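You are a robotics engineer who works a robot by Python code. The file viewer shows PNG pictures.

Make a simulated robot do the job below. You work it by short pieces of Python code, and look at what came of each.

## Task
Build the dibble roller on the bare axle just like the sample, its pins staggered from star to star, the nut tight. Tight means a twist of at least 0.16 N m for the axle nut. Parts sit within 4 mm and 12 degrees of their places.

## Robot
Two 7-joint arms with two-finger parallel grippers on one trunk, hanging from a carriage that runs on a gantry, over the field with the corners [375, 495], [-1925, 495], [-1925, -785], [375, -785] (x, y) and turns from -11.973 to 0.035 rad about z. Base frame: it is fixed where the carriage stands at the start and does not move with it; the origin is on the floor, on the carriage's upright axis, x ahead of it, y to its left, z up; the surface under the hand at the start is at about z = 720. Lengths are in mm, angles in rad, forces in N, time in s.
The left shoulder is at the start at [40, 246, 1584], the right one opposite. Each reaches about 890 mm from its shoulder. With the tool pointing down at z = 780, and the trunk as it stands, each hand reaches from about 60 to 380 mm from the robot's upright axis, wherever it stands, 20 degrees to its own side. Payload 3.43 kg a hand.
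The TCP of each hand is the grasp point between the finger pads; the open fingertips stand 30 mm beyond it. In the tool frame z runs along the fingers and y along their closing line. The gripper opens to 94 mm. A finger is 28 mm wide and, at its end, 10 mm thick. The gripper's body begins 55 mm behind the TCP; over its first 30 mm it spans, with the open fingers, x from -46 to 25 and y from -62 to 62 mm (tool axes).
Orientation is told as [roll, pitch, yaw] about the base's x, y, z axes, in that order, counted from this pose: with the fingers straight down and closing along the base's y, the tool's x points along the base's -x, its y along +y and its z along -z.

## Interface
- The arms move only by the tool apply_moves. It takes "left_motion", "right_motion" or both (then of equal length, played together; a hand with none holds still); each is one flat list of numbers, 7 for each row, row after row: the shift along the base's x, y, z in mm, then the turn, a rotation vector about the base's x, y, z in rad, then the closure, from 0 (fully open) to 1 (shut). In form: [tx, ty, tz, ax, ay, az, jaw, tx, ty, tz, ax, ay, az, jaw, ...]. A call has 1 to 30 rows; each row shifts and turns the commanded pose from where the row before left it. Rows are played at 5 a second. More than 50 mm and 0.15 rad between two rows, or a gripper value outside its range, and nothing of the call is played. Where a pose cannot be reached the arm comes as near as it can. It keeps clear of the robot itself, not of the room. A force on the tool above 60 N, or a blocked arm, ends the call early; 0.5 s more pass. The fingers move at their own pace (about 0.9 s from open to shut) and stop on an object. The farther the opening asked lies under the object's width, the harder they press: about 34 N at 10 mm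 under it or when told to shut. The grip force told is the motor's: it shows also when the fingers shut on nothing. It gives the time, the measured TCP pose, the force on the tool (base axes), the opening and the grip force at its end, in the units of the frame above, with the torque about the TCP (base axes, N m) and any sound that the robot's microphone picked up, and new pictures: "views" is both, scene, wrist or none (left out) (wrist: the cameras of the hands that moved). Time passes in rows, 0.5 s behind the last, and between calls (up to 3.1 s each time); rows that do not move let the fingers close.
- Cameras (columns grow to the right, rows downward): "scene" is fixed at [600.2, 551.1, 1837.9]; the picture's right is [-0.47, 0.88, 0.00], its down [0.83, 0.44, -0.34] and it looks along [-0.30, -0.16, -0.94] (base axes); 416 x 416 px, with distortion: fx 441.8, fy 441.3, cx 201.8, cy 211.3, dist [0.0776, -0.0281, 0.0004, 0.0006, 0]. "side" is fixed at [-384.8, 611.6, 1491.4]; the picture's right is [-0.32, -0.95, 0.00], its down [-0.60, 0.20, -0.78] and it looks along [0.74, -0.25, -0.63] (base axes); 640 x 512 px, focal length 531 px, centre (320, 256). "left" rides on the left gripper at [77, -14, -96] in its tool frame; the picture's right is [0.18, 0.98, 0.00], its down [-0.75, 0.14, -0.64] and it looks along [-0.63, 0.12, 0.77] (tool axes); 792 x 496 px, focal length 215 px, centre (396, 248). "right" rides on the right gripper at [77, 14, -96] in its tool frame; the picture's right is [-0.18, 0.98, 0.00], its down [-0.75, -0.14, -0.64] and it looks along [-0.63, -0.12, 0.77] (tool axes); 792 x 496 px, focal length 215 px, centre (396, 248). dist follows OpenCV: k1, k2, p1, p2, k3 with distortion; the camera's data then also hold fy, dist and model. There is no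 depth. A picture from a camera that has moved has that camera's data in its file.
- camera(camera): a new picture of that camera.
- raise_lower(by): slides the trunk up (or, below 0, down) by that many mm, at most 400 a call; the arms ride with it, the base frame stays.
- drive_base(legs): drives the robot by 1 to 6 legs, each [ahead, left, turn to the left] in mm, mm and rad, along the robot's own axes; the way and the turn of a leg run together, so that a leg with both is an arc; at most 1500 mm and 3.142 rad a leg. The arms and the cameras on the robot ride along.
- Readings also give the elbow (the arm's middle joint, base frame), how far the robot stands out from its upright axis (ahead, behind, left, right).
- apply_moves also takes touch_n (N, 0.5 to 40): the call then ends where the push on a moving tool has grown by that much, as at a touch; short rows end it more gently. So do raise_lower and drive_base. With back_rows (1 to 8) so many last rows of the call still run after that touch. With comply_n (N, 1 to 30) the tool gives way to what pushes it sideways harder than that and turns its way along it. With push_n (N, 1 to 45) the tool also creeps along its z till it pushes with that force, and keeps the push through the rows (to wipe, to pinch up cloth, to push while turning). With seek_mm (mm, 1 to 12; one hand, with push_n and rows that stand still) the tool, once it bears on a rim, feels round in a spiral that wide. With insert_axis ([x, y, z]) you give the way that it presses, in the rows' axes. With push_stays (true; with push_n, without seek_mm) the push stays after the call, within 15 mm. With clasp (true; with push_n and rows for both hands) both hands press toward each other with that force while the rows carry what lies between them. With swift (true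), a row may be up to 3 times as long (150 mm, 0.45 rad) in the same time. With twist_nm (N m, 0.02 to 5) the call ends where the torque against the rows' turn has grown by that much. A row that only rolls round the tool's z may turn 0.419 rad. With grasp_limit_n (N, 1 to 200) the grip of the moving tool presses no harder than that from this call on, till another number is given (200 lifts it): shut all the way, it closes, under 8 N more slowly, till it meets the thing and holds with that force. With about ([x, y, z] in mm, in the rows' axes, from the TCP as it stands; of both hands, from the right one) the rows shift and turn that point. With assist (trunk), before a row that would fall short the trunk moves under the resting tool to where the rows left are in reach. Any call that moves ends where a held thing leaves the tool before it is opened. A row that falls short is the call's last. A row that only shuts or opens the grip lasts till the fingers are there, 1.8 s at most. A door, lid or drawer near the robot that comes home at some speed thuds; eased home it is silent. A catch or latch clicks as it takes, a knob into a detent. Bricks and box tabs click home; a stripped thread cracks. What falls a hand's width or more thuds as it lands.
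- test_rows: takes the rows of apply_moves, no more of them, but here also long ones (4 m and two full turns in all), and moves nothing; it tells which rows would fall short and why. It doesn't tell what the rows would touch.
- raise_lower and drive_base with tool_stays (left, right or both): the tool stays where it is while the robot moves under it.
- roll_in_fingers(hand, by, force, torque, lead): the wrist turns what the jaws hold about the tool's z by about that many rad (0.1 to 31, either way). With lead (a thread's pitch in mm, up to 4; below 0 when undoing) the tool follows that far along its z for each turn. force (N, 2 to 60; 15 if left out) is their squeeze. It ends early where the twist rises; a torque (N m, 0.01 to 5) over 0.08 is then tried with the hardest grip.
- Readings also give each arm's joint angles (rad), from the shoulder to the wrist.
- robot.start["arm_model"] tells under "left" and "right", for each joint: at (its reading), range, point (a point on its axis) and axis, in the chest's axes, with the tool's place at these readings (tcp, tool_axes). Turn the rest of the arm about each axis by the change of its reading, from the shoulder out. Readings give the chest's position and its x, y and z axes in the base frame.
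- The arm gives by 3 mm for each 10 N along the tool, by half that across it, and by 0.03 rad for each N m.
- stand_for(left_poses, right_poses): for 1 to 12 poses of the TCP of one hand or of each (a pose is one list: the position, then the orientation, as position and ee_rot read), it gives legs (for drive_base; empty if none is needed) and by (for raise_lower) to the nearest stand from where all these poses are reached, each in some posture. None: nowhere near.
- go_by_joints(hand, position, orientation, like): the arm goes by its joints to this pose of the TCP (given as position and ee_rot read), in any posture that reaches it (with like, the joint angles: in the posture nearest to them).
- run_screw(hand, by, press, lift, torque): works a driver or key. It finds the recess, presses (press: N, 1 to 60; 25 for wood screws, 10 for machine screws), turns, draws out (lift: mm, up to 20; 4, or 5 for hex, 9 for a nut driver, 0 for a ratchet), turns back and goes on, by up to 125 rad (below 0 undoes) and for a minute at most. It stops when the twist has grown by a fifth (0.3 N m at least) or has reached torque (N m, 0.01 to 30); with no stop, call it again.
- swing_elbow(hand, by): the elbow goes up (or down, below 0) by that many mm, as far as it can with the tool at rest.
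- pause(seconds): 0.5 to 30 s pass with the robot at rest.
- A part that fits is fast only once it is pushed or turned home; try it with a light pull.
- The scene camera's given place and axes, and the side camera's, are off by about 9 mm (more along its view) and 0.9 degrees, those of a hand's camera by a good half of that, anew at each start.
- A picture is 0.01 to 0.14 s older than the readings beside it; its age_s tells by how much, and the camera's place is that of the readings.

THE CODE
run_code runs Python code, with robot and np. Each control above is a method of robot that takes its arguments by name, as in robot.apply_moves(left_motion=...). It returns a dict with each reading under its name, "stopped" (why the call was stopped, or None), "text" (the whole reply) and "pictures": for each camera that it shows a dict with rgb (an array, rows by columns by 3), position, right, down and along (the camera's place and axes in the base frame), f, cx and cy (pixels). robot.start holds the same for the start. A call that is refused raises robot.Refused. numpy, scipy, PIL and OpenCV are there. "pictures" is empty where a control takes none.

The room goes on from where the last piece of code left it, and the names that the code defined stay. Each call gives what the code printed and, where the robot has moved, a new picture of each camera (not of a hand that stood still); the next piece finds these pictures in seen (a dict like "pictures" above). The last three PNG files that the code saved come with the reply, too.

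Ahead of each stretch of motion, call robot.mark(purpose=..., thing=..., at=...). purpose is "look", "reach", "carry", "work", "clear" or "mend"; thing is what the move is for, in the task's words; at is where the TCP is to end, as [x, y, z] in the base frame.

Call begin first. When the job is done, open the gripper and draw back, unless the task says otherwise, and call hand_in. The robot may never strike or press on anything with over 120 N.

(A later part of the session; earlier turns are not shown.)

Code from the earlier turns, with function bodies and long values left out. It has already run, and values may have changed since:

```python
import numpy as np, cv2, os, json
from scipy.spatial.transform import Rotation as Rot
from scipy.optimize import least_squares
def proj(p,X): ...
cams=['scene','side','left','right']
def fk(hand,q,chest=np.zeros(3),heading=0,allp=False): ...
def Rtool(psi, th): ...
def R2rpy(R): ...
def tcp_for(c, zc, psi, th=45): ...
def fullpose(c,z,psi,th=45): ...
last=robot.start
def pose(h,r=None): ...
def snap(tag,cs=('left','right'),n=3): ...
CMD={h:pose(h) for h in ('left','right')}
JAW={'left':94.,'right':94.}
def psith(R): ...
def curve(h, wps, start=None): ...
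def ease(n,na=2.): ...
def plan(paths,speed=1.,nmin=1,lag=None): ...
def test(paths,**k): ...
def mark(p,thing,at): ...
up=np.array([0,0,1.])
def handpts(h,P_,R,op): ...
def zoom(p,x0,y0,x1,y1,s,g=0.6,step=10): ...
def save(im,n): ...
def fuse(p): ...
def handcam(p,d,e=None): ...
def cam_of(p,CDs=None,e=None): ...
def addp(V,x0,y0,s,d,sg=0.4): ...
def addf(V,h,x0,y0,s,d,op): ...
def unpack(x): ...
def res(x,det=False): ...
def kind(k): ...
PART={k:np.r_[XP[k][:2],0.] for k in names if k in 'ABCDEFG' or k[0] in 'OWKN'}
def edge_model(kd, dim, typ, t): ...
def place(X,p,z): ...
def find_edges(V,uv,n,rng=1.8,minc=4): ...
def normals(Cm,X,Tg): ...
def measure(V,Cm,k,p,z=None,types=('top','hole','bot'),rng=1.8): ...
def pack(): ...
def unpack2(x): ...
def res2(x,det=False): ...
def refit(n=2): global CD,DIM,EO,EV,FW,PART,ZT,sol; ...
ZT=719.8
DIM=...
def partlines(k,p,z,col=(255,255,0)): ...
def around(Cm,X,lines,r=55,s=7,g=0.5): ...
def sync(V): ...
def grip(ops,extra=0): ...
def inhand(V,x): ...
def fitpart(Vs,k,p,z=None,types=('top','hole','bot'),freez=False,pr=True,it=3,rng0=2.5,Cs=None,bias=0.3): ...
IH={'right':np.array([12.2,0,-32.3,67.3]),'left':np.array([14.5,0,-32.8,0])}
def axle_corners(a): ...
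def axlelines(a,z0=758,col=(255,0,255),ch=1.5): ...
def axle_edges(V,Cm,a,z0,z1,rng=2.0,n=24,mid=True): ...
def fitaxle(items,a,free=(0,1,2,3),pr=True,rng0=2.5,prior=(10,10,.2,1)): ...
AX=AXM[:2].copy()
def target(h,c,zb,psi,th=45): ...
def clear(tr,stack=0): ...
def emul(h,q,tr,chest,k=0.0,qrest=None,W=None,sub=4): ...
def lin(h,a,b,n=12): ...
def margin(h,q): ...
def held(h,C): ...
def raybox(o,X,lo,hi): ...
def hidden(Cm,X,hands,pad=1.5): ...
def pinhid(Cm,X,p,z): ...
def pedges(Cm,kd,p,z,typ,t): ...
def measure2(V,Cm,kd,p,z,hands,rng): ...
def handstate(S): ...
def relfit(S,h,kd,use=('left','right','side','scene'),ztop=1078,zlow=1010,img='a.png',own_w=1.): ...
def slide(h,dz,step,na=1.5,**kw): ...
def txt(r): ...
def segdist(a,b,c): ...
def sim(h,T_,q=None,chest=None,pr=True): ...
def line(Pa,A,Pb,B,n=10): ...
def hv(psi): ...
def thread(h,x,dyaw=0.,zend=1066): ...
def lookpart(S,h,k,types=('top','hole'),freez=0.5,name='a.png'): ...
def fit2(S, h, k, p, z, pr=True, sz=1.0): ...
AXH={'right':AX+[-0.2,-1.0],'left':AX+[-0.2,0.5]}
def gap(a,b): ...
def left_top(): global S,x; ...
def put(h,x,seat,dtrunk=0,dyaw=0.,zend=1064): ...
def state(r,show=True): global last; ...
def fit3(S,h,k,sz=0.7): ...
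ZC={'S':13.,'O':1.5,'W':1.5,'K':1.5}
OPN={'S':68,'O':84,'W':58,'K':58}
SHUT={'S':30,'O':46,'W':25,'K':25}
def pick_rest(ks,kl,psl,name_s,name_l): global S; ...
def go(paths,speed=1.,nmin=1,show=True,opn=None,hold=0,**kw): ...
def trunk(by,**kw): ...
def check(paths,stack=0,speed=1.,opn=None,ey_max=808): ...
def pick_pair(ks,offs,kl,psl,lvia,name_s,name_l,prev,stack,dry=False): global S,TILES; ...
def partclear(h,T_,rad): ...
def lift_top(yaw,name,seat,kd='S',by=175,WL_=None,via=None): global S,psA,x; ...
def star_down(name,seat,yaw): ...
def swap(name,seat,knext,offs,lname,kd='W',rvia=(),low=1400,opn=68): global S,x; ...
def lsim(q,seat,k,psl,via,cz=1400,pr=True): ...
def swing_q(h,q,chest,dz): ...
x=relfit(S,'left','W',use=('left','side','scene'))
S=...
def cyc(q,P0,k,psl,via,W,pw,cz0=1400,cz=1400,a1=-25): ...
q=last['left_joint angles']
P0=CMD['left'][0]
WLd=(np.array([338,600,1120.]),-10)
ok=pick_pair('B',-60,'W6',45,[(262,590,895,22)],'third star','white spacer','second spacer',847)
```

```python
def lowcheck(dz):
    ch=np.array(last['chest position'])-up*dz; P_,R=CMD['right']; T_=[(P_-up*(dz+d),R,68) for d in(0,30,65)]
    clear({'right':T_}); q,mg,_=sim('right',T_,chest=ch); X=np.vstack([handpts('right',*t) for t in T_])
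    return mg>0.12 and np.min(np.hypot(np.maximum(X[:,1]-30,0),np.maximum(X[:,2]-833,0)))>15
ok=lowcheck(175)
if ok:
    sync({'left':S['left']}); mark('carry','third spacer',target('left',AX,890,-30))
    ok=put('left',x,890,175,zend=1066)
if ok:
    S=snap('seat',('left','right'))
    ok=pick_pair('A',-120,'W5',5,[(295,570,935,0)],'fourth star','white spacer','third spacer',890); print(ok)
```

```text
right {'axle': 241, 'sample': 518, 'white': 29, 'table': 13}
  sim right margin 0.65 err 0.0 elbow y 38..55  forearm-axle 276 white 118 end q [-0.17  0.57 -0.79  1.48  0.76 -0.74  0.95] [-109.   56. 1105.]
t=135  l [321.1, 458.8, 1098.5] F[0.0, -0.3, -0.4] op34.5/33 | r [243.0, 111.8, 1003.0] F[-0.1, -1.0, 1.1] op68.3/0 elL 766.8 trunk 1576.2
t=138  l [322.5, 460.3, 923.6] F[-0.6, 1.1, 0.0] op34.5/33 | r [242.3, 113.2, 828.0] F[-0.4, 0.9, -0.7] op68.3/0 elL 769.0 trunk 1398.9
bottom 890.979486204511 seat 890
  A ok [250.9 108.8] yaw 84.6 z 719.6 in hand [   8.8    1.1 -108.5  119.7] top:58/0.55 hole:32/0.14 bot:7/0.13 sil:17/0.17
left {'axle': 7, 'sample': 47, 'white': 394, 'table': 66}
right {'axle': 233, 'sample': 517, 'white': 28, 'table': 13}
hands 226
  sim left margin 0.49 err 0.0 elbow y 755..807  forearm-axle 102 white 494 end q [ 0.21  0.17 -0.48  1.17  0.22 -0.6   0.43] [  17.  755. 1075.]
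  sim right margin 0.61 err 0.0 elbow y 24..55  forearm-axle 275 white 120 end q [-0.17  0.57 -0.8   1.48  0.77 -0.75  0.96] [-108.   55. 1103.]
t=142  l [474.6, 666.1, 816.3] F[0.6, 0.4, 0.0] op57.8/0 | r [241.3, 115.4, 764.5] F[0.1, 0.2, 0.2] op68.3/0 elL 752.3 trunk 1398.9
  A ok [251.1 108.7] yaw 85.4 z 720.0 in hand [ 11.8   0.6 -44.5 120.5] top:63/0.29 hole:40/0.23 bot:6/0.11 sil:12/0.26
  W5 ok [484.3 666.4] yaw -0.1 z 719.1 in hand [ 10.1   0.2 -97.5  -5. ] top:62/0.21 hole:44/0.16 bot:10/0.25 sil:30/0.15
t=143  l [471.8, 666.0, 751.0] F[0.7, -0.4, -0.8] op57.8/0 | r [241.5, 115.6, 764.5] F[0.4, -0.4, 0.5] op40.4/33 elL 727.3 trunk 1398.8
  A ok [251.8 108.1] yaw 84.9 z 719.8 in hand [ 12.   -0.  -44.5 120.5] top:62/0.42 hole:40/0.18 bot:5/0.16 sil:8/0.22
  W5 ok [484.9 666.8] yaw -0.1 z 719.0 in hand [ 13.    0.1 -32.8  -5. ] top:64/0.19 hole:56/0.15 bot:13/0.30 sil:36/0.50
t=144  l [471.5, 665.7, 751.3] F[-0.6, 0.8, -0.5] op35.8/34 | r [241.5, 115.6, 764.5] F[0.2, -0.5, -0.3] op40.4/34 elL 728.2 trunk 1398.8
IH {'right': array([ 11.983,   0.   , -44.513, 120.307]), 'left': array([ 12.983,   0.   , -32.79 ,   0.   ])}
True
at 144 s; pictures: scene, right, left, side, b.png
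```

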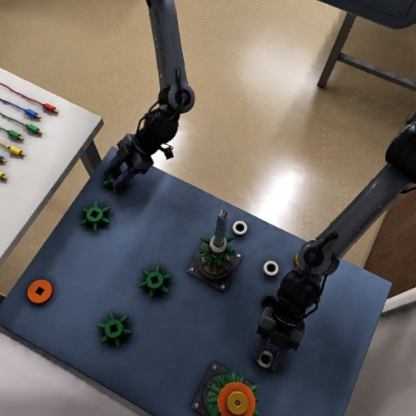

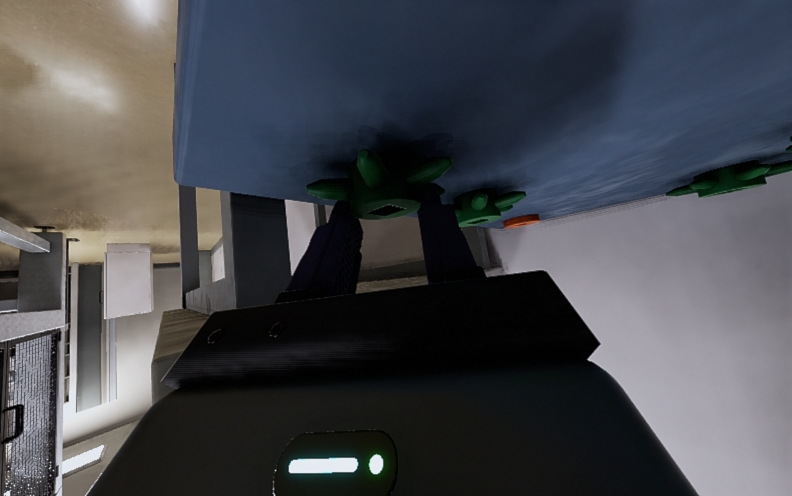

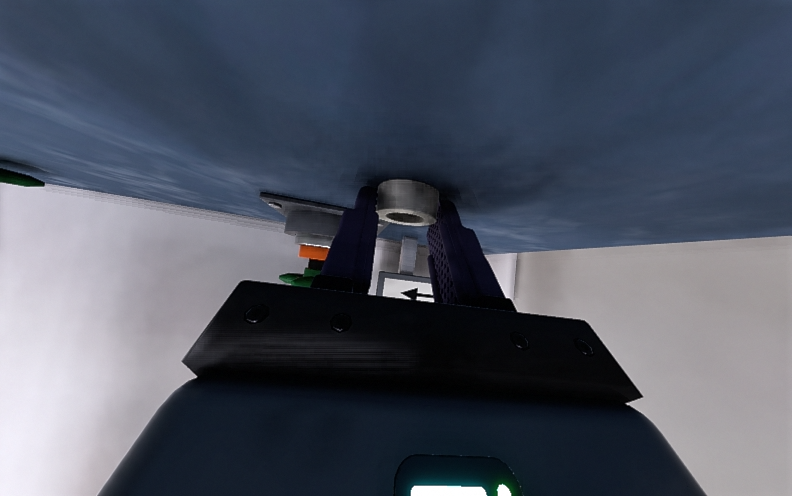

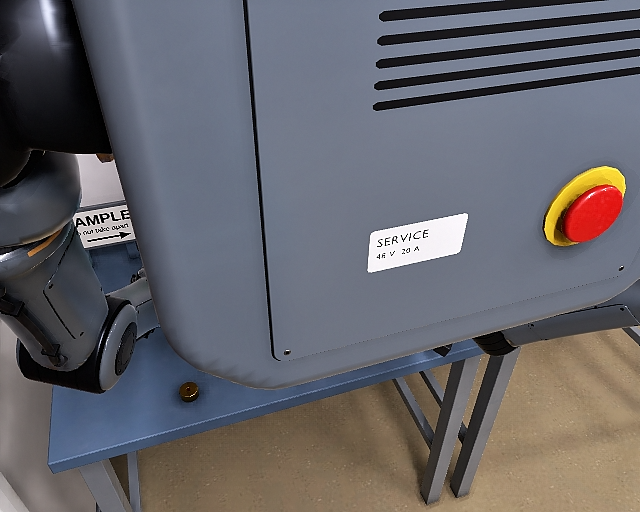

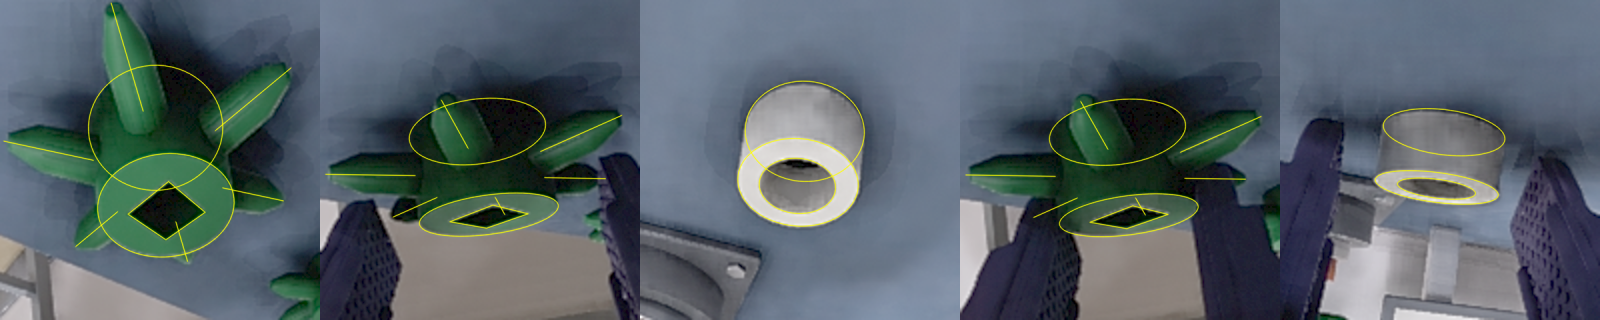

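```python
print(lift_top(0,'fourth star',907,WL_=WLd))
```

```text
t=147  l [471.5, 665.1, 927.3] F[0.5, 0.0, 0.9] op35.8/34 | r [241.5, 116.0, 937.9] F[0.4, 0.0, -0.2] op40.4/34 elL 729.4 trunk 1575.2
psA 59.69307610146555 part clear 8.0
right {'axle': 24, 'sample': 239, 'white': 101, 'table': 195}
left {'axle': 105, 'sample': 54, 'white': 590, 'table': 180}
hands 80
  sim right margin 0.35 err 0.0 elbow y -60..49  forearm-axle 276 white 240 end q [ 0.44  0.62 -0.92  1.87 -0.7  -0.53  0.86] [  60.   42. 1321.]
  sim left margin 0.50 err 0.0 elbow y 731..818  forearm-axle 142 white 609 end q [-0.14  0.37 -0.57  1.97  0.24 -0.94  0.29] [ -98.  819. 1253.]
t=150  l [338.4, 597.8, 1120.2] F[-0.3, 0.1, 0.5] op35.8/34 | r [328.2, 442.6, 1151.3] F[-0.4, -0.1, -1.0] op40.4/33 elL 818.9 trunk 1575.3
le.top:7/0.11/0.25 le.bot:25/0.00/0.23 le.sil:6/0.09/0.20 ri.top:56/0.25/0.57 ri.hole:40/0.09/0.23 ri.bot:19/0.62/0.26 ri.sil:9/0.16/0.25 si.bot:12/0.01/0.29 sc.top:14/-0.30/0.69 sc.hole:11/-0.03/0.57 sc.bot:4/0.46/0.21 le.ax2:19/-0.08/0.34 le.ax0:19/0.09/0.32 le.ax1:20/0.05/0.39 ri.ax3:17/0.13/0.17 ri.ax1:20/-0.19/0.12 ri.ax2:18/0.10/0.16 si.ax2:20/0.05/0.15 si.ax0:20/-0.02/0.20 sc.ax1:9/-0.32/0.51 sc.ax3:8/0.26/0.51 sc.ax0:6/0.02/0.41
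part-axle [-0.34 -1.29] sd [0.06 0.07] yaw 180.2 bottom 1107.1 | by readings [ 0.43 -0.32] 1107.6 shifts [-2.1 -0.3  0.3  1.4 -0.1 -0.2  0.  -0.2]
True
at 150 s; pictures: scene, right, left, side, a.png
```

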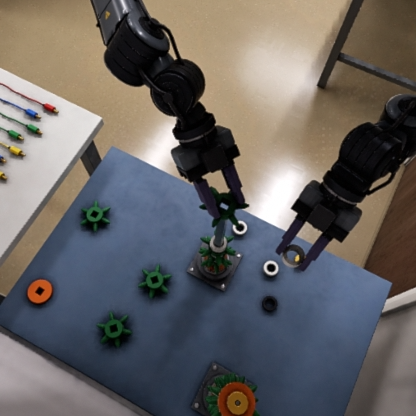

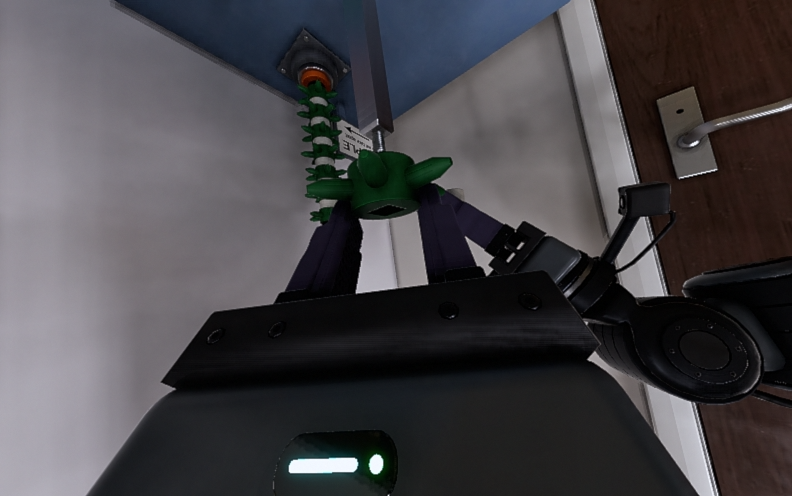

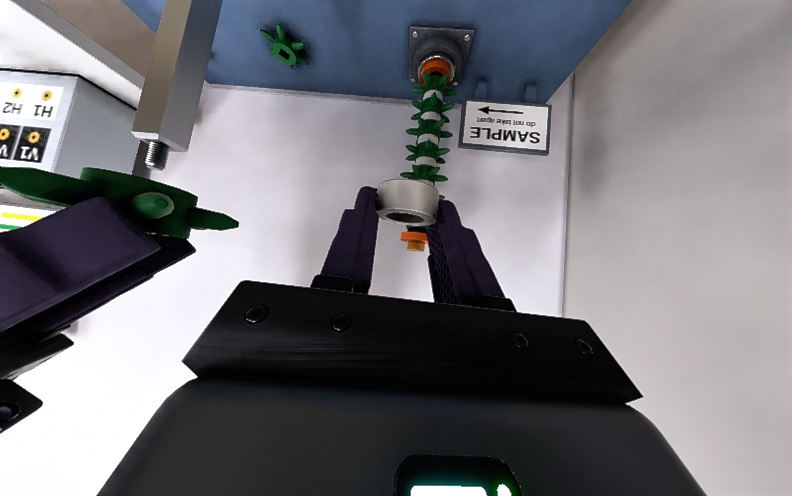

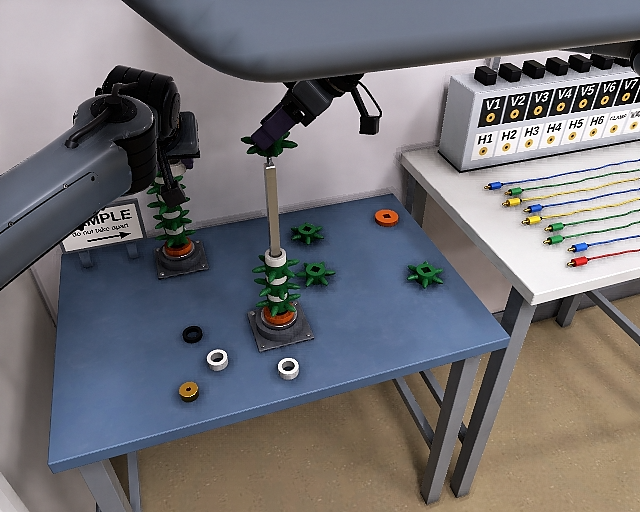

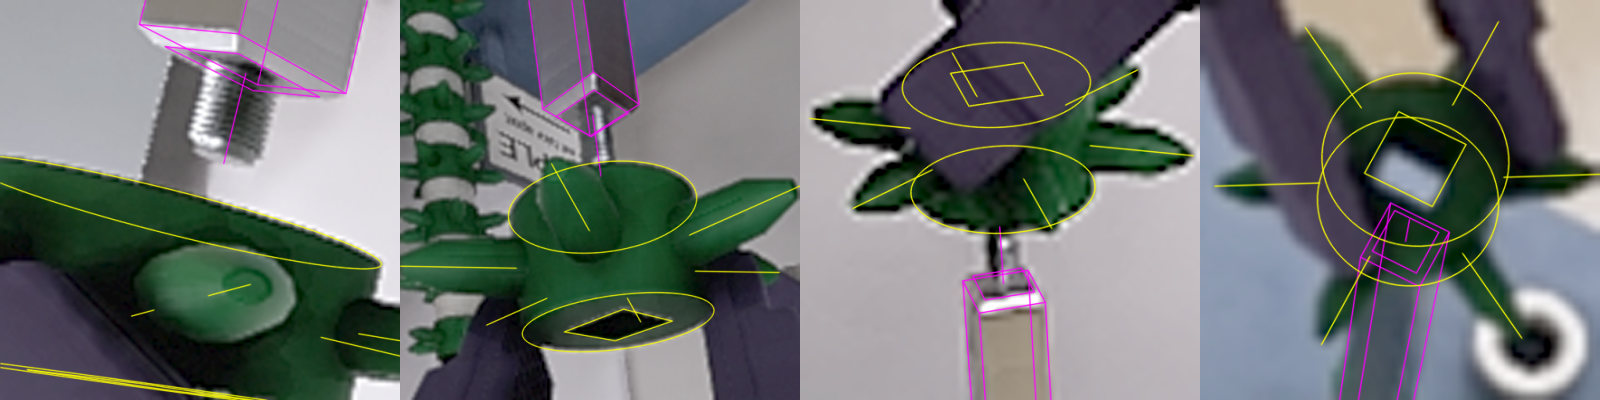

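```python
if star_down('fourth star',907,0):
    print(swap('fourth star',907,'F',120,'fourth spacer',rvia=[(380,300,1020,70)],low=1380))
    print(lowcheck(195))
```

```text
t=152  l [338.6, 598.0, 1120.0] F[0.2, 0.4, 0.9] op35.8/34 | r [328.0, 444.0, 1107.3] F[0.7, 0.7, -0.1] op40.4/34 elL 818.9 trunk 1575.3
t=154  l [338.6, 598.0, 1120.0] F[-0.5, 0.1, -0.8] op35.8/34 | r [327.7, 444.6, 950.6] F[-0.1, -1.0, -0.3] op40.4/34 elL 818.9 trunk 1575.7
bottom 906.0874674892729 seat 907
right {'axle': 20, 'sample': 236, 'white': 236, 'table': 207}
left {'axle': 15, 'sample': 180, 'white': 486, 'table': 372}
hands 124
  sim right margin 0.63 err 0.0 elbow y 23..103  forearm-axle 98 white 302 end q [ 0.79  0.44 -1.14  0.81 -0.84  0.25  0.29] [ 156.  103. 1359.]
  sim left margin 0.50 err 0.0 elbow y 773..819  forearm-axle 1000 white 610 end q [-0.01  0.24 -0.74  1.92  0.09 -0.99  0.21] [ -58.  774. 1242.]
t=157  l [322.5, 460.4, 1141.1] F[0.8, 0.8, -0.3] op35.8/34 | r [443.0, 330.8, 1021.7] F[0.1, -0.1, -0.4] op68.5/0 elL 772.3 trunk 1575.8
le.top:60/-0.10/0.38 le.hole:56/0.13/0.16 le.bot:25/0.22/0.17 le.sil:33/0.04/0.73 si.top:11/-0.19/0.39 si.hole:6/-0.12/0.14 si.bot:7/-0.23/0.21 si.sil:3/-0.30/0.39 sc.top:13/0.35/0.63 sc.hole:11/0.19/0.61 sc.bot:2/-0.01/0.15 le.ax2:20/-0.07/0.21 le.ax0:19/-0.02/0.28 le.ax1:20/0.04/0.16 si.ax2:20/-0.00/0.15 si.ax0:9/-0.02/0.15 sc.ax1:9/-0.06/0.43 sc.ax3:19/-0.05/0.45 sc.ax0:14/0.04/0.56
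part-axle [0.1  0.12] sd [0.29 0.11] yaw -30.0 bottom 1109.0 | by readings [-0.78  0.19] 1108.6 shifts [-0.3 -1.4 -0.1  0.3  0.1 -0.4]
True
right {'axle': 65, 'sample': 238, 'white': 129, 'table': 13}
  sim right margin 0.19 err 0.0 elbow y 134..201  forearm-axle 198 white 126 end q [ 0.86  0.15 -1.54  0.23 -0.61  0.68  0.36] [ 178.  202. 1159.]
True
at 157 s; pictures: scene, right, left, side, a.png
```

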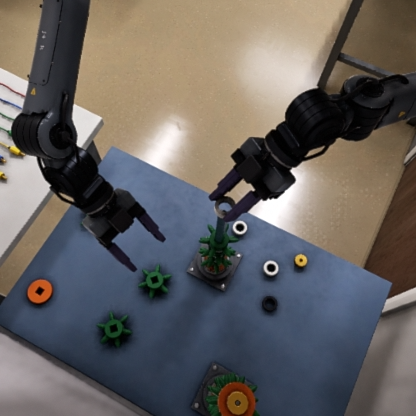

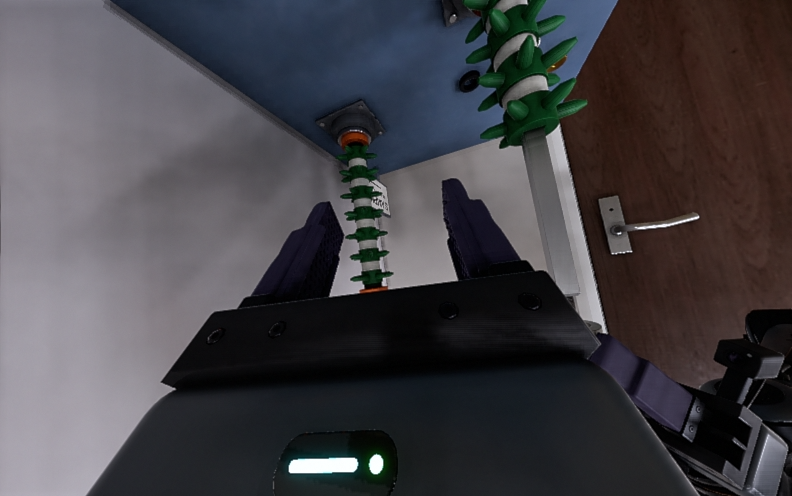

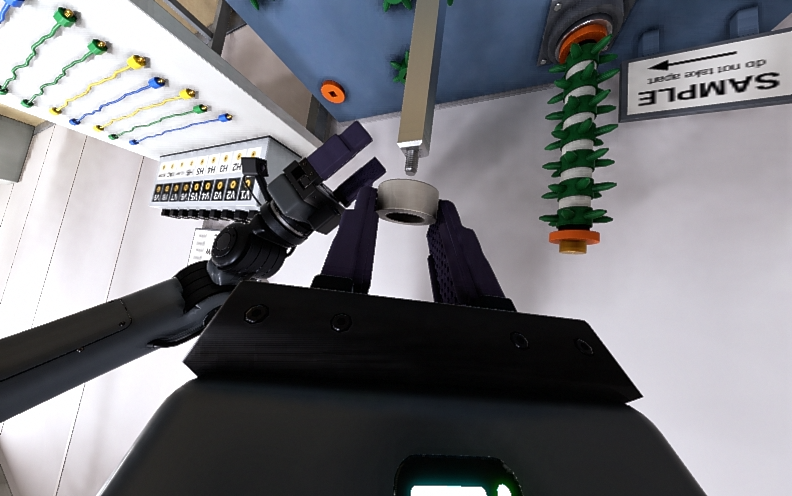

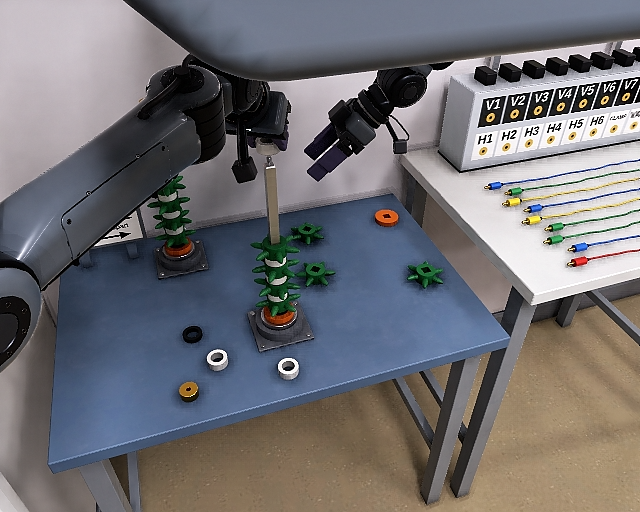

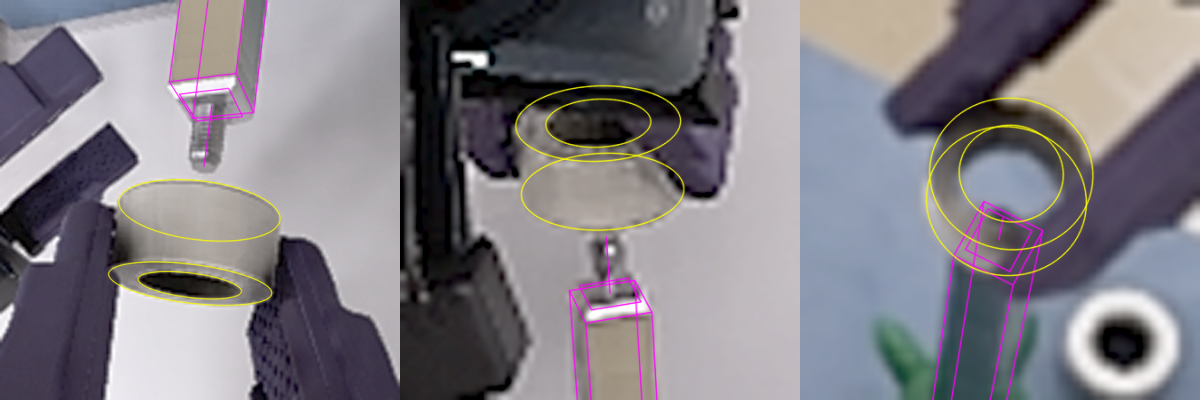

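```python
def to_hover(kl,psl,lvia,dz,prev,name_s,name_l,stack,hov=62,th=45):
    global S
    P0=CMD['left'][0]; a0=psith(CMD['left'][1])[0]; pW=tcp_for(PART[kl],ZT+1.5,psl)
    pa={'left':[(P0-hv(a0)*82+up*30,a0+5,45,58)]+[(np.array(v[:3],float),v[3],45,58) for v in lvia]+[(pW+up*(hov+dz),psl,45,58)]}
    if not check(pa,stack=stack,opn={'left':58}): return False
    q,_,_=sim('left',[CMD['left']]+plan(pa)[2]['left'],pr=False)
    T_=[(pW+up*z,Rtool(psl,45),58) for z in(hov,30,0)]; q,mg,ey=sim('left',T_,q,np.array(last['chest position'])-up*dz); clear({'left':T_},stack)
    if mg<0.12 or ey>805: return False
    mark('clear',prev,pa['left'][-1][0]); r=go(pa,opn={'left':58})
    if r['stopped'] or r['left_elbow'][1]>805: return False
    mark('reach','%s (right hand) and %s (left hand)'%(name_s,name_l),pW); r=trunk(-dz)
    return not r['stopped']
def pick_both(ks,offs,kl,psl,name_s,name_l):
    global S,TILES
    TILES=[]; kd=kind(ks); S=snap('hov',('left','right')); xs,ok1=fit3(S,'right',ks); xw,ok2=fit3(S,'left',kl)
    if not(ok1 and ok2): return False
    sync(S); PART[ks]=xs[:3].copy(); PART[kl]=xw[:3].copy(); ps=np.degrees(xs[2])+offs
    pS=tcp_for(xs,(ZT+xs[3])/2+ZC[kd],ps); pW=tcp_for(xw,(ZT+xw[3])/2+1.5,psl)
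    pa={'left':[(pW,psl,45,58)],'right':[(pS,ps,45,OPN[kd])]}
    for h in pa:
        if sim(h,[CMD[h]]+plan(pa)[2][h],pr=False)[1]<0.12: print('margin',h); return False
    mark('reach','%s (right hand) and %s (left hand)'%(name_s,name_l),pS)
    r=go(pa,speed=0.4,hold=1)
    if r['stopped']: return False
    return close_both(ks,kl)
def close_both(ks,kl):
    global S
    kd=kind(ks); S=snap('down',('left','right')); xs,ok1=fit3(S,'right',ks); xw,ok2=fit3(S,'left',kl)
    if not(ok1 and ok2): return False
    IH['left']=inhand(S['left'],xw); IH['left'][[1,3]]=0
    r=grip({'left':25,'right':SHUT[kd]})
    S=snap('shut',('left','right')); xs3,ok1=fit3(S,'right',ks); sync(S)
    IH['right']=inhand(S['right'],xs3); IH['right'][1]=0; IH['right'][3]=0.5*(IH['right'][3]+np.degrees(PART[ks][2])-psith(cam_of(S['right'])['Re'])[0])
    print('IH',IH); return abs(r['right_opening']-2*DIM[kd][1]+1.8)<2.2 and abs(r['left_opening']-35.3)<2.2
sync({'left':S['left']}); mark('carry','fourth spacer',target('left',AX,933,-30))
ok=put('left',x,933,0)
if ok: ok=to_hover('W2',10,[],215,'fourth spacer','fifth star','white spacer',933); print(ok)
if ok: ok=pick_both('F',120,'W2',10,'fifth star','white spacer'); print(ok)
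```

```text
t=159  l [322.2, 461.4, 1094.5] F[0.6, 0.4, -0.5] op35.8/34 | r [443.2, 331.2, 1021.7] F[-0.5, -0.1, 0.8] op68.5/0 elL 770.5 trunk 1575.7
t=161  l [322.1, 462.0, 964.5] F[0.2, 0.1, 0.4] op35.8/34 | r [443.2, 331.2, 1021.7] F[-0.8, -0.6, 0.3] op68.5/0 elL 742.7 trunk 1575.7
bottom 931.7099874797979 seat 933
left {'axle': 6, 'sample': 226, 'white': 405, 'table': 219}
  sim left margin 0.55 err 0.0 elbow y 742..772  forearm-axle 102 white 514 end q [-0.25  0.15 -0.73  1.72  0.87 -0.66  0.09] [-140.  743. 1242.]
  sim left margin 0.52 err 0.0 elbow y 733..739  forearm-axle 168 white 479 end q [-0.22  0.12 -0.71  1.49  0.75 -0.53  0.25] [-128.  733. 1025.]
left {'axle': 55, 'sample': 255, 'white': 487, 'table': 2}
t=164  l [267.8, 585.8, 1029.8] F[0.0, -1.0, 0.0] op57.8/0 | r [443.3, 330.6, 1021.8] F[0.8, -0.1, -0.4] op68.5/0 elL 747.2 trunk 1575.6
t=167  l [270.2, 584.9, 815.2] F[0.1, -0.1, -0.2] op57.8/0 | r [444.2, 331.6, 808.2] F[0.4, 0.3, -0.5] op68.5/0 elL 746.3 trunk 1359.5
True
  F DOUBT [447.2 343.7] yaw -43.6 z 719.7 in hand [  12.5   -0.7  -89.  -120.1] top:64/0.41 hole:32/0.55 bot:8/0.31 sil:15/0.57
  W2 ok [280.7 586.4] yaw -2.3 z 718.8 in hand [ 11.   -0.8 -95.4 -12.3] top:63/0.24 hole:44/0.14 bot:15/0.29 sil:29/0.30
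False
at 167 s; pictures: scene, right, left, side, b.png
```

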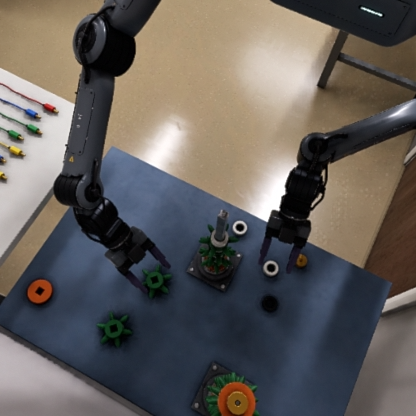

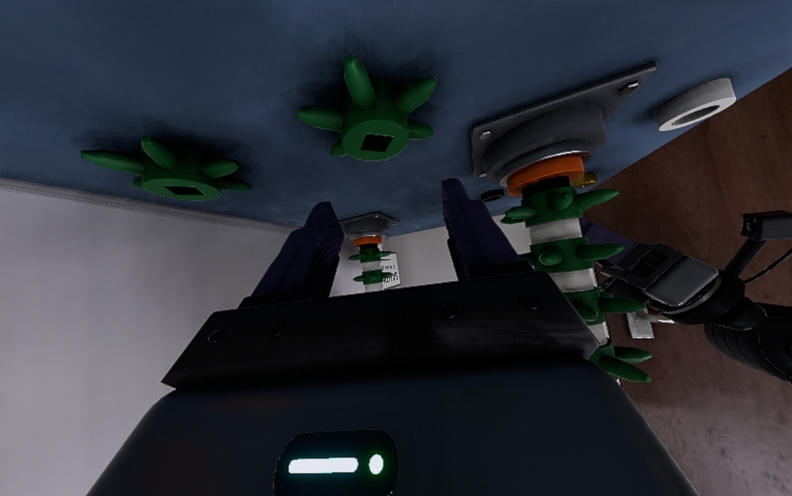

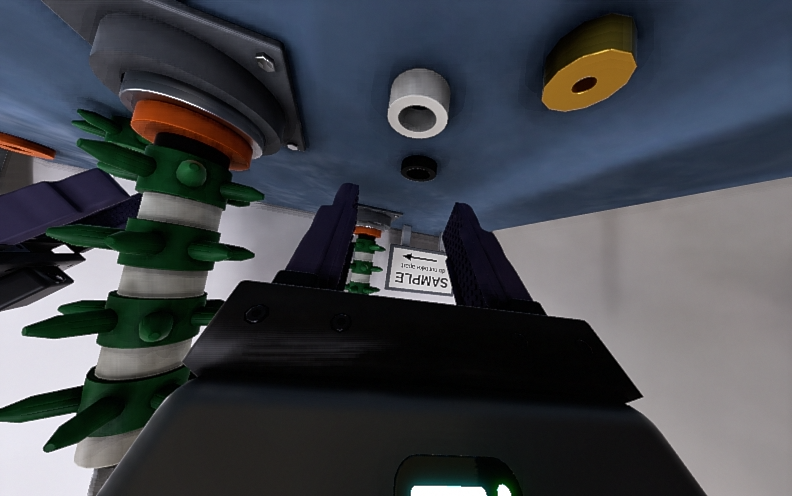

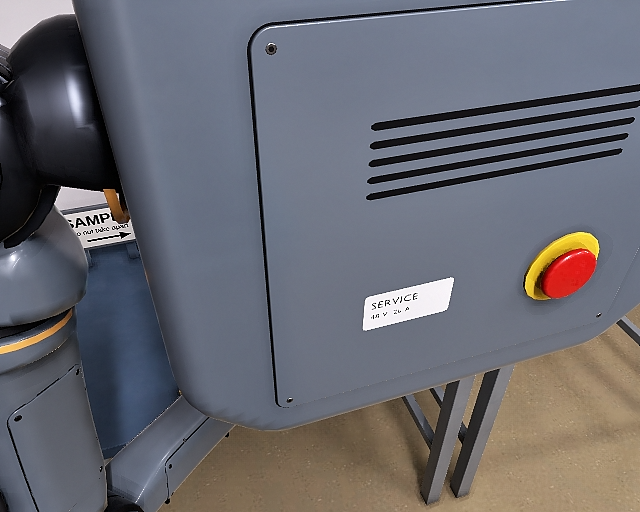

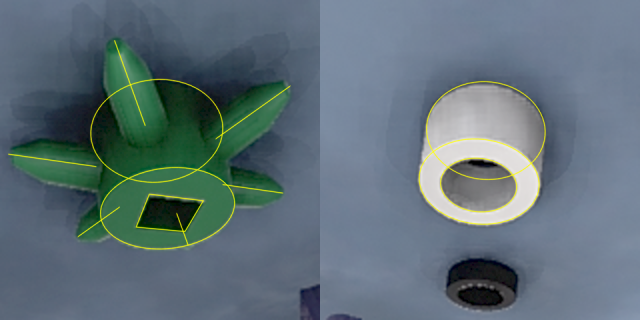

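```python
_fit3=fit3
def fit3(S,h,k,sz=0.7):
    V=S[h]; Cm=cam_of(V); kd=kind(k); hands={h:(Cm['Pe'],Cm['Re'],V['op']+1.5)}; x=np.r_[PART[k][:3],ZT]; x0=x.copy()
    for it in range(4):
        M=measure2(V,Cm,kd,x[:3],x[3],hands,(3.5,2,1.5,1.3)[it])
        def f(y,raw=False):
            r=[((proj(Cm,pedges(Cm,kd,y[:3],y[3],typ,t)[0])-m)*nn).sum(1) for typ,t,m,nn in M]
            if raw: return r
            r=[e-0.5*e.mean() if m[0]!='sil' else e for e,m in zip(r,M)]
            return np.r_[np.concatenate(r)/0.3,(y[:2]-x0[:2])/3,(y[2]-x0[2])/(0.08 if kd in 'SO' else 1e-4),(y[3]-x0[3])/sz]
        x=least_squares(f,x,loss='soft_l1',x_scale='jac').x
    E={m[0]:e for m,e in zip(M,f(x,True))}
    ok='top' in E and len(E['top'])>=42 and E['top'].std()<0.66 and (kd=='N' or ('hole' in E and len(E['hole'])>=22 and E['hole'].std()<0.6 and E['top'].std()+E['hole'].std()<1.05)) and np.linalg.norm(x[:2]-x0[:2])<3.5
    print(' ',k,'ok' if ok else 'DOUBT',x[:2].round(1),'yaw %.1f z %.1f'%(np.degrees(x[2]),x[3]),'in hand',inhand(V,x).round(1),' '.join('%s:%d/%.2f'%(t,len(e),e.std()) for t,e in E.items()))
    TILES.append(cv2.resize(around(Cm,np.r_[x[:2],x[3]+8],partlines(k,x,x[3]),r=80,s=3),(280,280),interpolation=cv2.INTER_AREA)); save(np.hstack(TILES[-5:]),'b.png')
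    return x,ok
ok=pick_both('F',120,'W2',10,'fifth star','white spacer'); print(ok)
if ok: print(lift_top(90,'fifth star',950,by=215,WL_=WLd))
```

```text
F ok [447.2 343.8] yaw -43.6 z 719.6 in hand [  12.7   -0.7  -89.1 -120.1] top:64/0.40 hole:32/0.56 bot:6/0.12 sil:15/0.64
  W2 ok [280.7 586.4] yaw -2.3 z 718.8 in hand [ 11.   -0.8 -95.4 -12.3] top:63/0.24 hole:44/0.14 bot:15/0.29 sil:29/0.30
t=169  l [269.2, 584.8, 750.7] F[0.0, 0.2, 0.7] op57.8/0 | r [445.6, 332.9, 762.8] F[0.3, -0.5, 0.1] op68.5/0 elL 736.7 trunk 1359.4
  F ok [447.5 343. ] yaw -44.1 z 720.1 in hand [  10.2   -0.3  -42.5 -120.7] top:62/0.49 hole:40/0.21 bot:13/0.30 sil:15/0.38
  W2 ok [280.8 587.4] yaw -2.3 z 719.2 in hand [ 12.    1.  -32.1 -12.2] top:64/0.20 hole:56/0.17 bot:18/0.25 sil:35/0.38
t=170  l [269.2, 584.8, 750.8] F[-0.7, -0.7, -0.1] op35.4/34 | r [445.8, 332.9, 763.0] F[0.4, -0.4, 0.2] op40.6/34 elL 736.7 trunk 1359.5
  F DOUBT [447.5 343.2] yaw -44.5 z 720.3 in hand [  10.3   -0.   -42.6 -121. ] top:53/0.71 hole:40/0.20 bot:15/0.37 sil:5/0.11
IH {'right': array([  10.333,    0.   ,  -42.606, -120.59 ]), 'left': array([ 12.002,   0.   , -32.122,   0.   ])}
True
t=173  l [269.2, 586.2, 964.6] F[-0.6, 0.3, 0.9] op35.4/34 | r [445.2, 332.5, 978.6] F[0.5, -0.2, -1.1] op40.3/34 elL 735.8 trunk 1574.9
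psA 30.589508322361212 part clear 8.0
right {'axle': 22, 'sample': 235, 'white': 222, 'table': 237}
left {'axle': 67, 'sample': 180, 'white': 518, 'table': 221}
hands 75
  sim right margin 0.54 err 0.0 elbow y 37..132  forearm-axle 187 white 284 end q [ 0.32  0.55 -1.04  1.97 -0.14 -0.97  0.84] [  30.   66. 1293.]
  sim left margin 0.54 err 0.0 elbow y 740..812  forearm-axle 164 white 545 end q [-0.16  0.34 -0.54  1.97  0.23 -0.94  0.26] [-103.  812. 1250.]
t=175  l [335.8, 598.9, 1119.9] F[-0.9, -0.9, 0.5] op35.4/34 | r [322.5, 447.3, 1147.8] F[0.5, 0.2, -0.9] op40.3/34 elL 811.8 trunk 1575.1
le.bot:25/-0.03/0.24 le.sil:4/-0.23/0.56 ri.top:47/0.36/0.49 ri.hole:39/0.06/0.18 ri.bot:15/0.29/0.57 ri.sil:11/-0.39/0.63 si.top:8/0.01/0.29 si.bot:10/0.05/0.11 si.sil:7/0.08/0.36 sc.top:15/-0.03/0.43 sc.hole:10/-0.13/0.38 sc.bot:6/0.39/0.21 le.ax2:10/-0.28/0.12 le.ax0:20/0.39/0.40 le.ax1:17/-0.15/0.27 ri.ax3:18/-0.04/0.34 ri.ax1:19/-0.02/0.19 ri.ax2:20/0.07/0.14 si.ax2:20/-0.01/0.15 si.ax0:20/-0.07/0.19 sc.ax1:7/-0.41/0.77 sc.ax3:7/-0.02/0.65 sc.ax0:6/-0.15/0.82
part-axle [-0.95 -2.07] sd [0.08 0.06] yaw -90.4 bottom 1106.3 | by readings [-1.67 -0.78] 1105.6 shifts [-4.1 -1.6  2.1 -1.3 -0.1  0.3  0.2  0.1]
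True
at 175 s; pictures: scene, right, left, side, b.png, a.png
```

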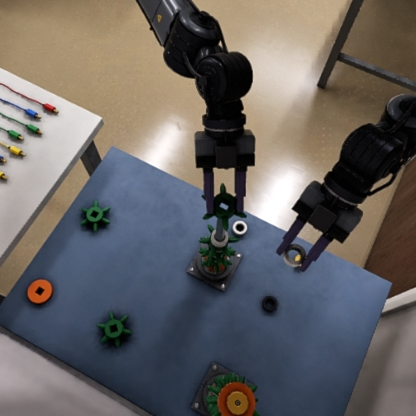

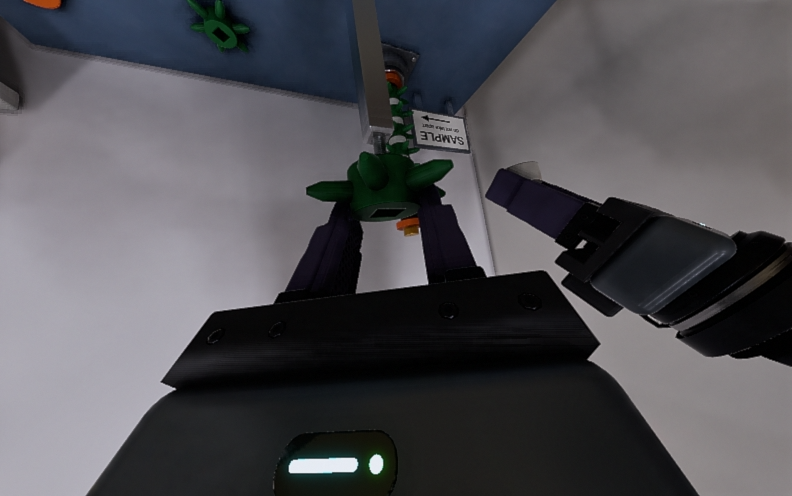

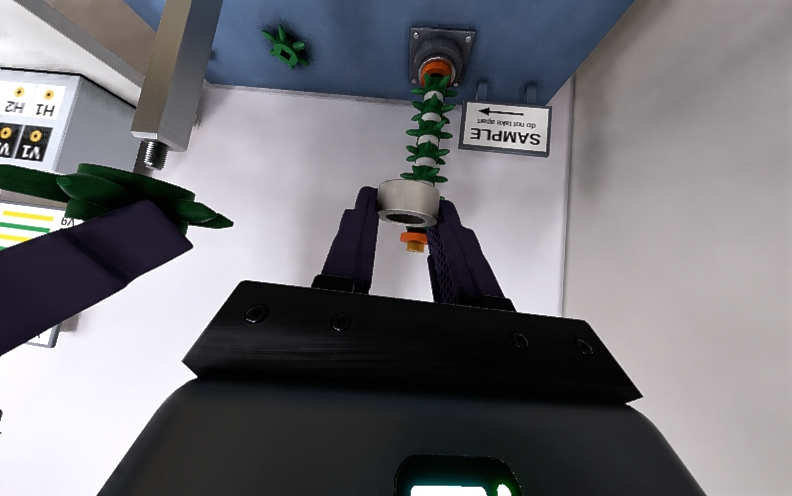

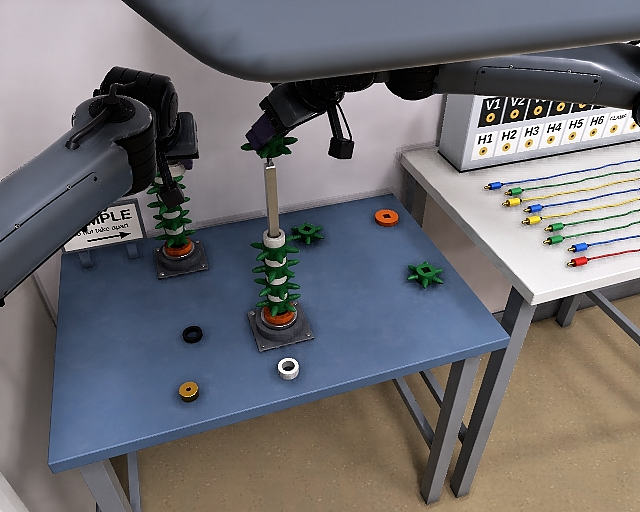

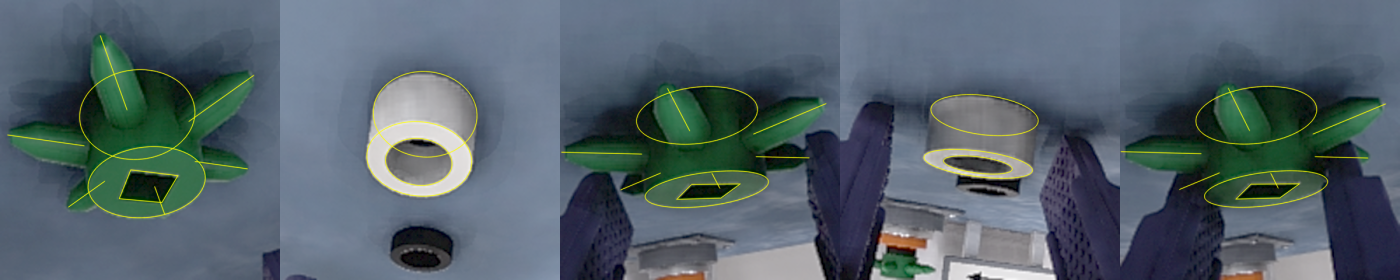

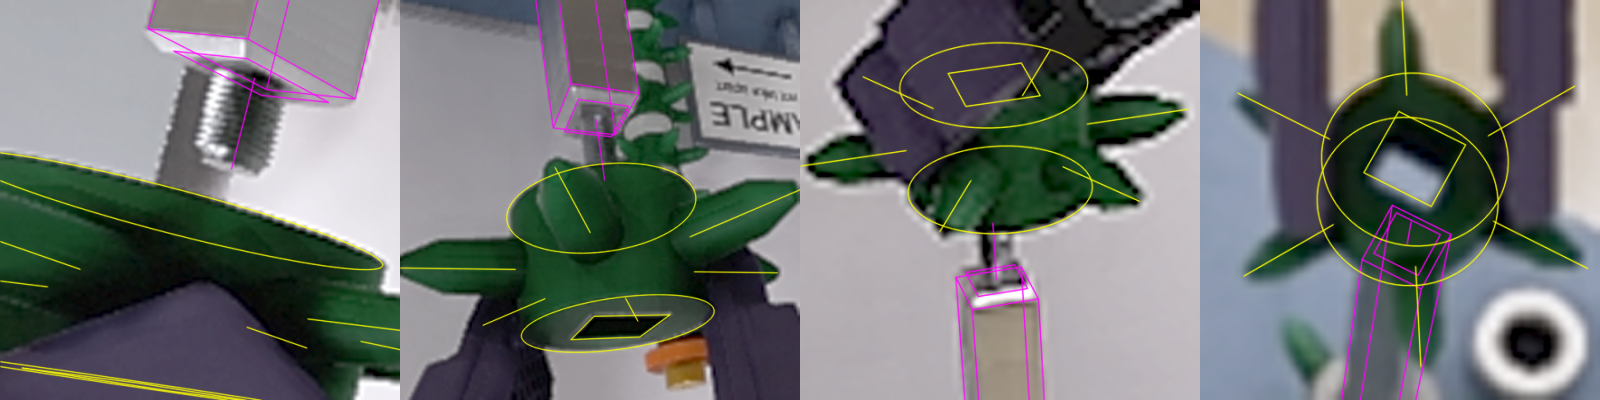

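```python
LAG={}
def plan(paths,speed=1.,nmin=1,lag=None):
    cs={h:curve(h,w) for h,w in paths.items()}; lg=LAG if len(paths)==2 else {}
    n=max(nmin,max(int(np.ceil(c[1][-1]/speed+2))+lg.get(h,0) for h,c in cs.items()))
    out={};ends={};tr={}
    for h,(D,s,E) in cs.items():
        l=lg.get(h,0); u=np.r_[np.zeros(l),ease(n-l)]*s[-1]; Q=np.stack([np.interp(u,s,D[:,j]) for j in range(6)],1)
        P_,R=CMD[h]; rows=[]; tr[h]=[]
        for q in Q:
            Rn=Rtool(q[3],q[4]); rows.append(np.r_[q[:3]-P_,Rot.from_matrix(Rn@R.T).as_rotvec(),np.clip(1-q[5]/94,0,1)]); P_,R=q[:3],Rn; tr[h].append((P_,R,q[5]))
        out[h+'_motion']=[float(v) for v in np.ravel(rows)]; ends[h]=(P_.copy(),R,Q[-1,5])
    return out,ends,tr
def check(paths,stack=0,speed=1.,opn=None,ey_max=808):
    J=dict(JAW); JAW.update(opn or {})
    m,e,tr=plan(paths,speed); JAW.update(J); clear(tr,stack); ok=True
    if len(tr)==2: ok&=min(gap(a,b) for a,b in zip(tr['left'],tr['right']))>45
    for h in tr:
        q,mg,ey=sim(h,[CMD[h]]+tr[h])
        ok&=mg>0.12 and (h=='right' or ey<(ey_max if last['chest position'][2]<1500 else 850))
    t=robot.test_rows(**m)['text']
    if not t.startswith('every row is in reach'): print(t); return False
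    return ok
if star_down('fifth star',950,90):
    LAG={'left':3}
    print(swap('fifth star',950,'D',-120,'fifth spacer',low=1400)); LAG={}
    print(lowcheck(175))
```

```text
t=177 stopped in row 7 (right hand): the force on the tool changed by as much as was asked; the commanded pose now lies on the row's line, as far along as the tool got l [335.6, 598.7, 1119.7] F[-0.1, -0.3, -0.4] op35.4/34 | r [324.5, 450.4, 1123.7] F[-0.3, 1.2, -1.0] op40.3/34 elL 811.8 trunk 1575.4
  TEXT: ["stopped in row 7 (right hand): the force on the tool changed by as much as was asked; the commanded pose now lies on the row's line, as far along as the tool got"]
at 177 s; pictures: scene, right, side
```

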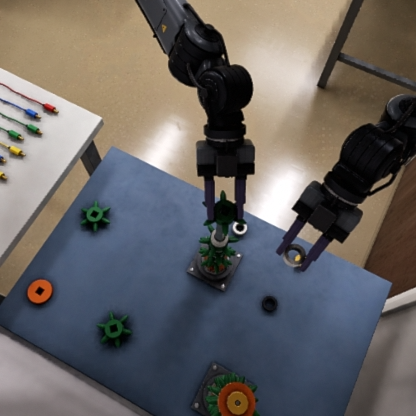

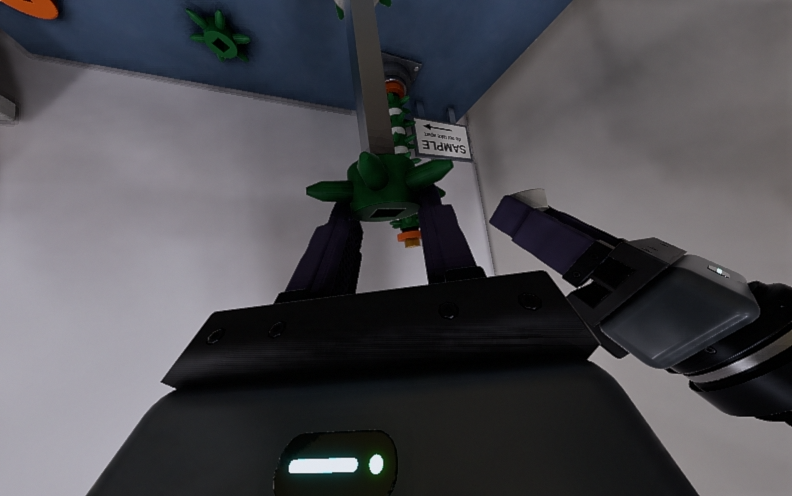

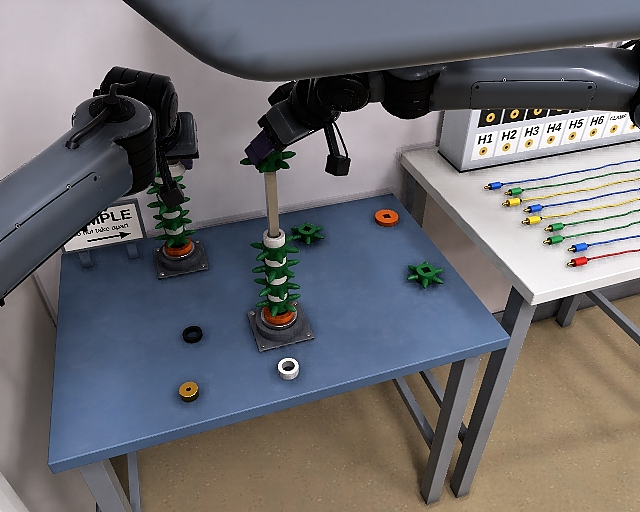

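```python
S=snap('rtouch',cams); x=relfit(S,'right','S',ztop=1070,zlow=1000)
x2=relfit(S,'right','S',ztop=1070,zlow=1000,use=('left','right'),img=None)
print(last['right_ee_rot'],psith(pose('right')[1]))
```

```text
le.bot:22/0.05/0.22 le.sil:3/0.14/0.27 ri.top:54/0.29/0.57 ri.hole:40/0.13/0.17 ri.bot:16/0.24/0.54 ri.sil:10/-0.15/0.45 si.top:7/0.11/0.49 si.bot:9/0.02/0.20 si.sil:7/0.02/0.11 sc.top:15/0.02/0.51 sc.hole:11/-0.10/0.41 sc.bot:4/0.20/0.22 le.ax2:4/-0.14/0.87 le.ax0:10/0.14/0.60 le.ax1:6/0.12/0.32 ri.ax3:15/0.07/0.49 ri.ax1:16/0.06/0.32 ri.ax2:17/-0.03/0.25 si.ax2:18/-0.01/0.17 si.ax0:16/-0.02/0.16 sc.ax1:5/0.04/0.86 sc.ax3:6/-0.12/0.69 sc.ax0:5/-0.02/0.81
part-axle [0.08 0.72] sd [0.08 0.06] yaw -90.2 bottom 1081.4 | by readings [0.07 1.24] 1081.4 shifts [-2.  -1.4  1.1  0.3 -0.2 -0.1  0.2  0.3]
le.bot:22/-0.00/0.20 le.sil:3/0.03/0.38 ri.top:54/0.31/0.53 ri.hole:40/0.13/0.18 ri.bot:16/0.14/0.61 ri.sil:10/-0.13/0.42 le.ax0:7/0.08/0.95 ri.ax3:15/0.07/0.47 ri.ax1:16/0.05/0.30 ri.ax2:17/-0.04/0.28
part-axle [0.2  0.76] sd [0.11 0.07] yaw -90.2 bottom 1081.3 | by readings [0.07 1.24] 1081.4 shifts [-2.3 -1.3  1.1  0.4]
[-0.003, -0.781, 0.536] (np.float64(30.58953067171592), np.float64(44.7481977326059))
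at 177 s; pictures: a.png
```

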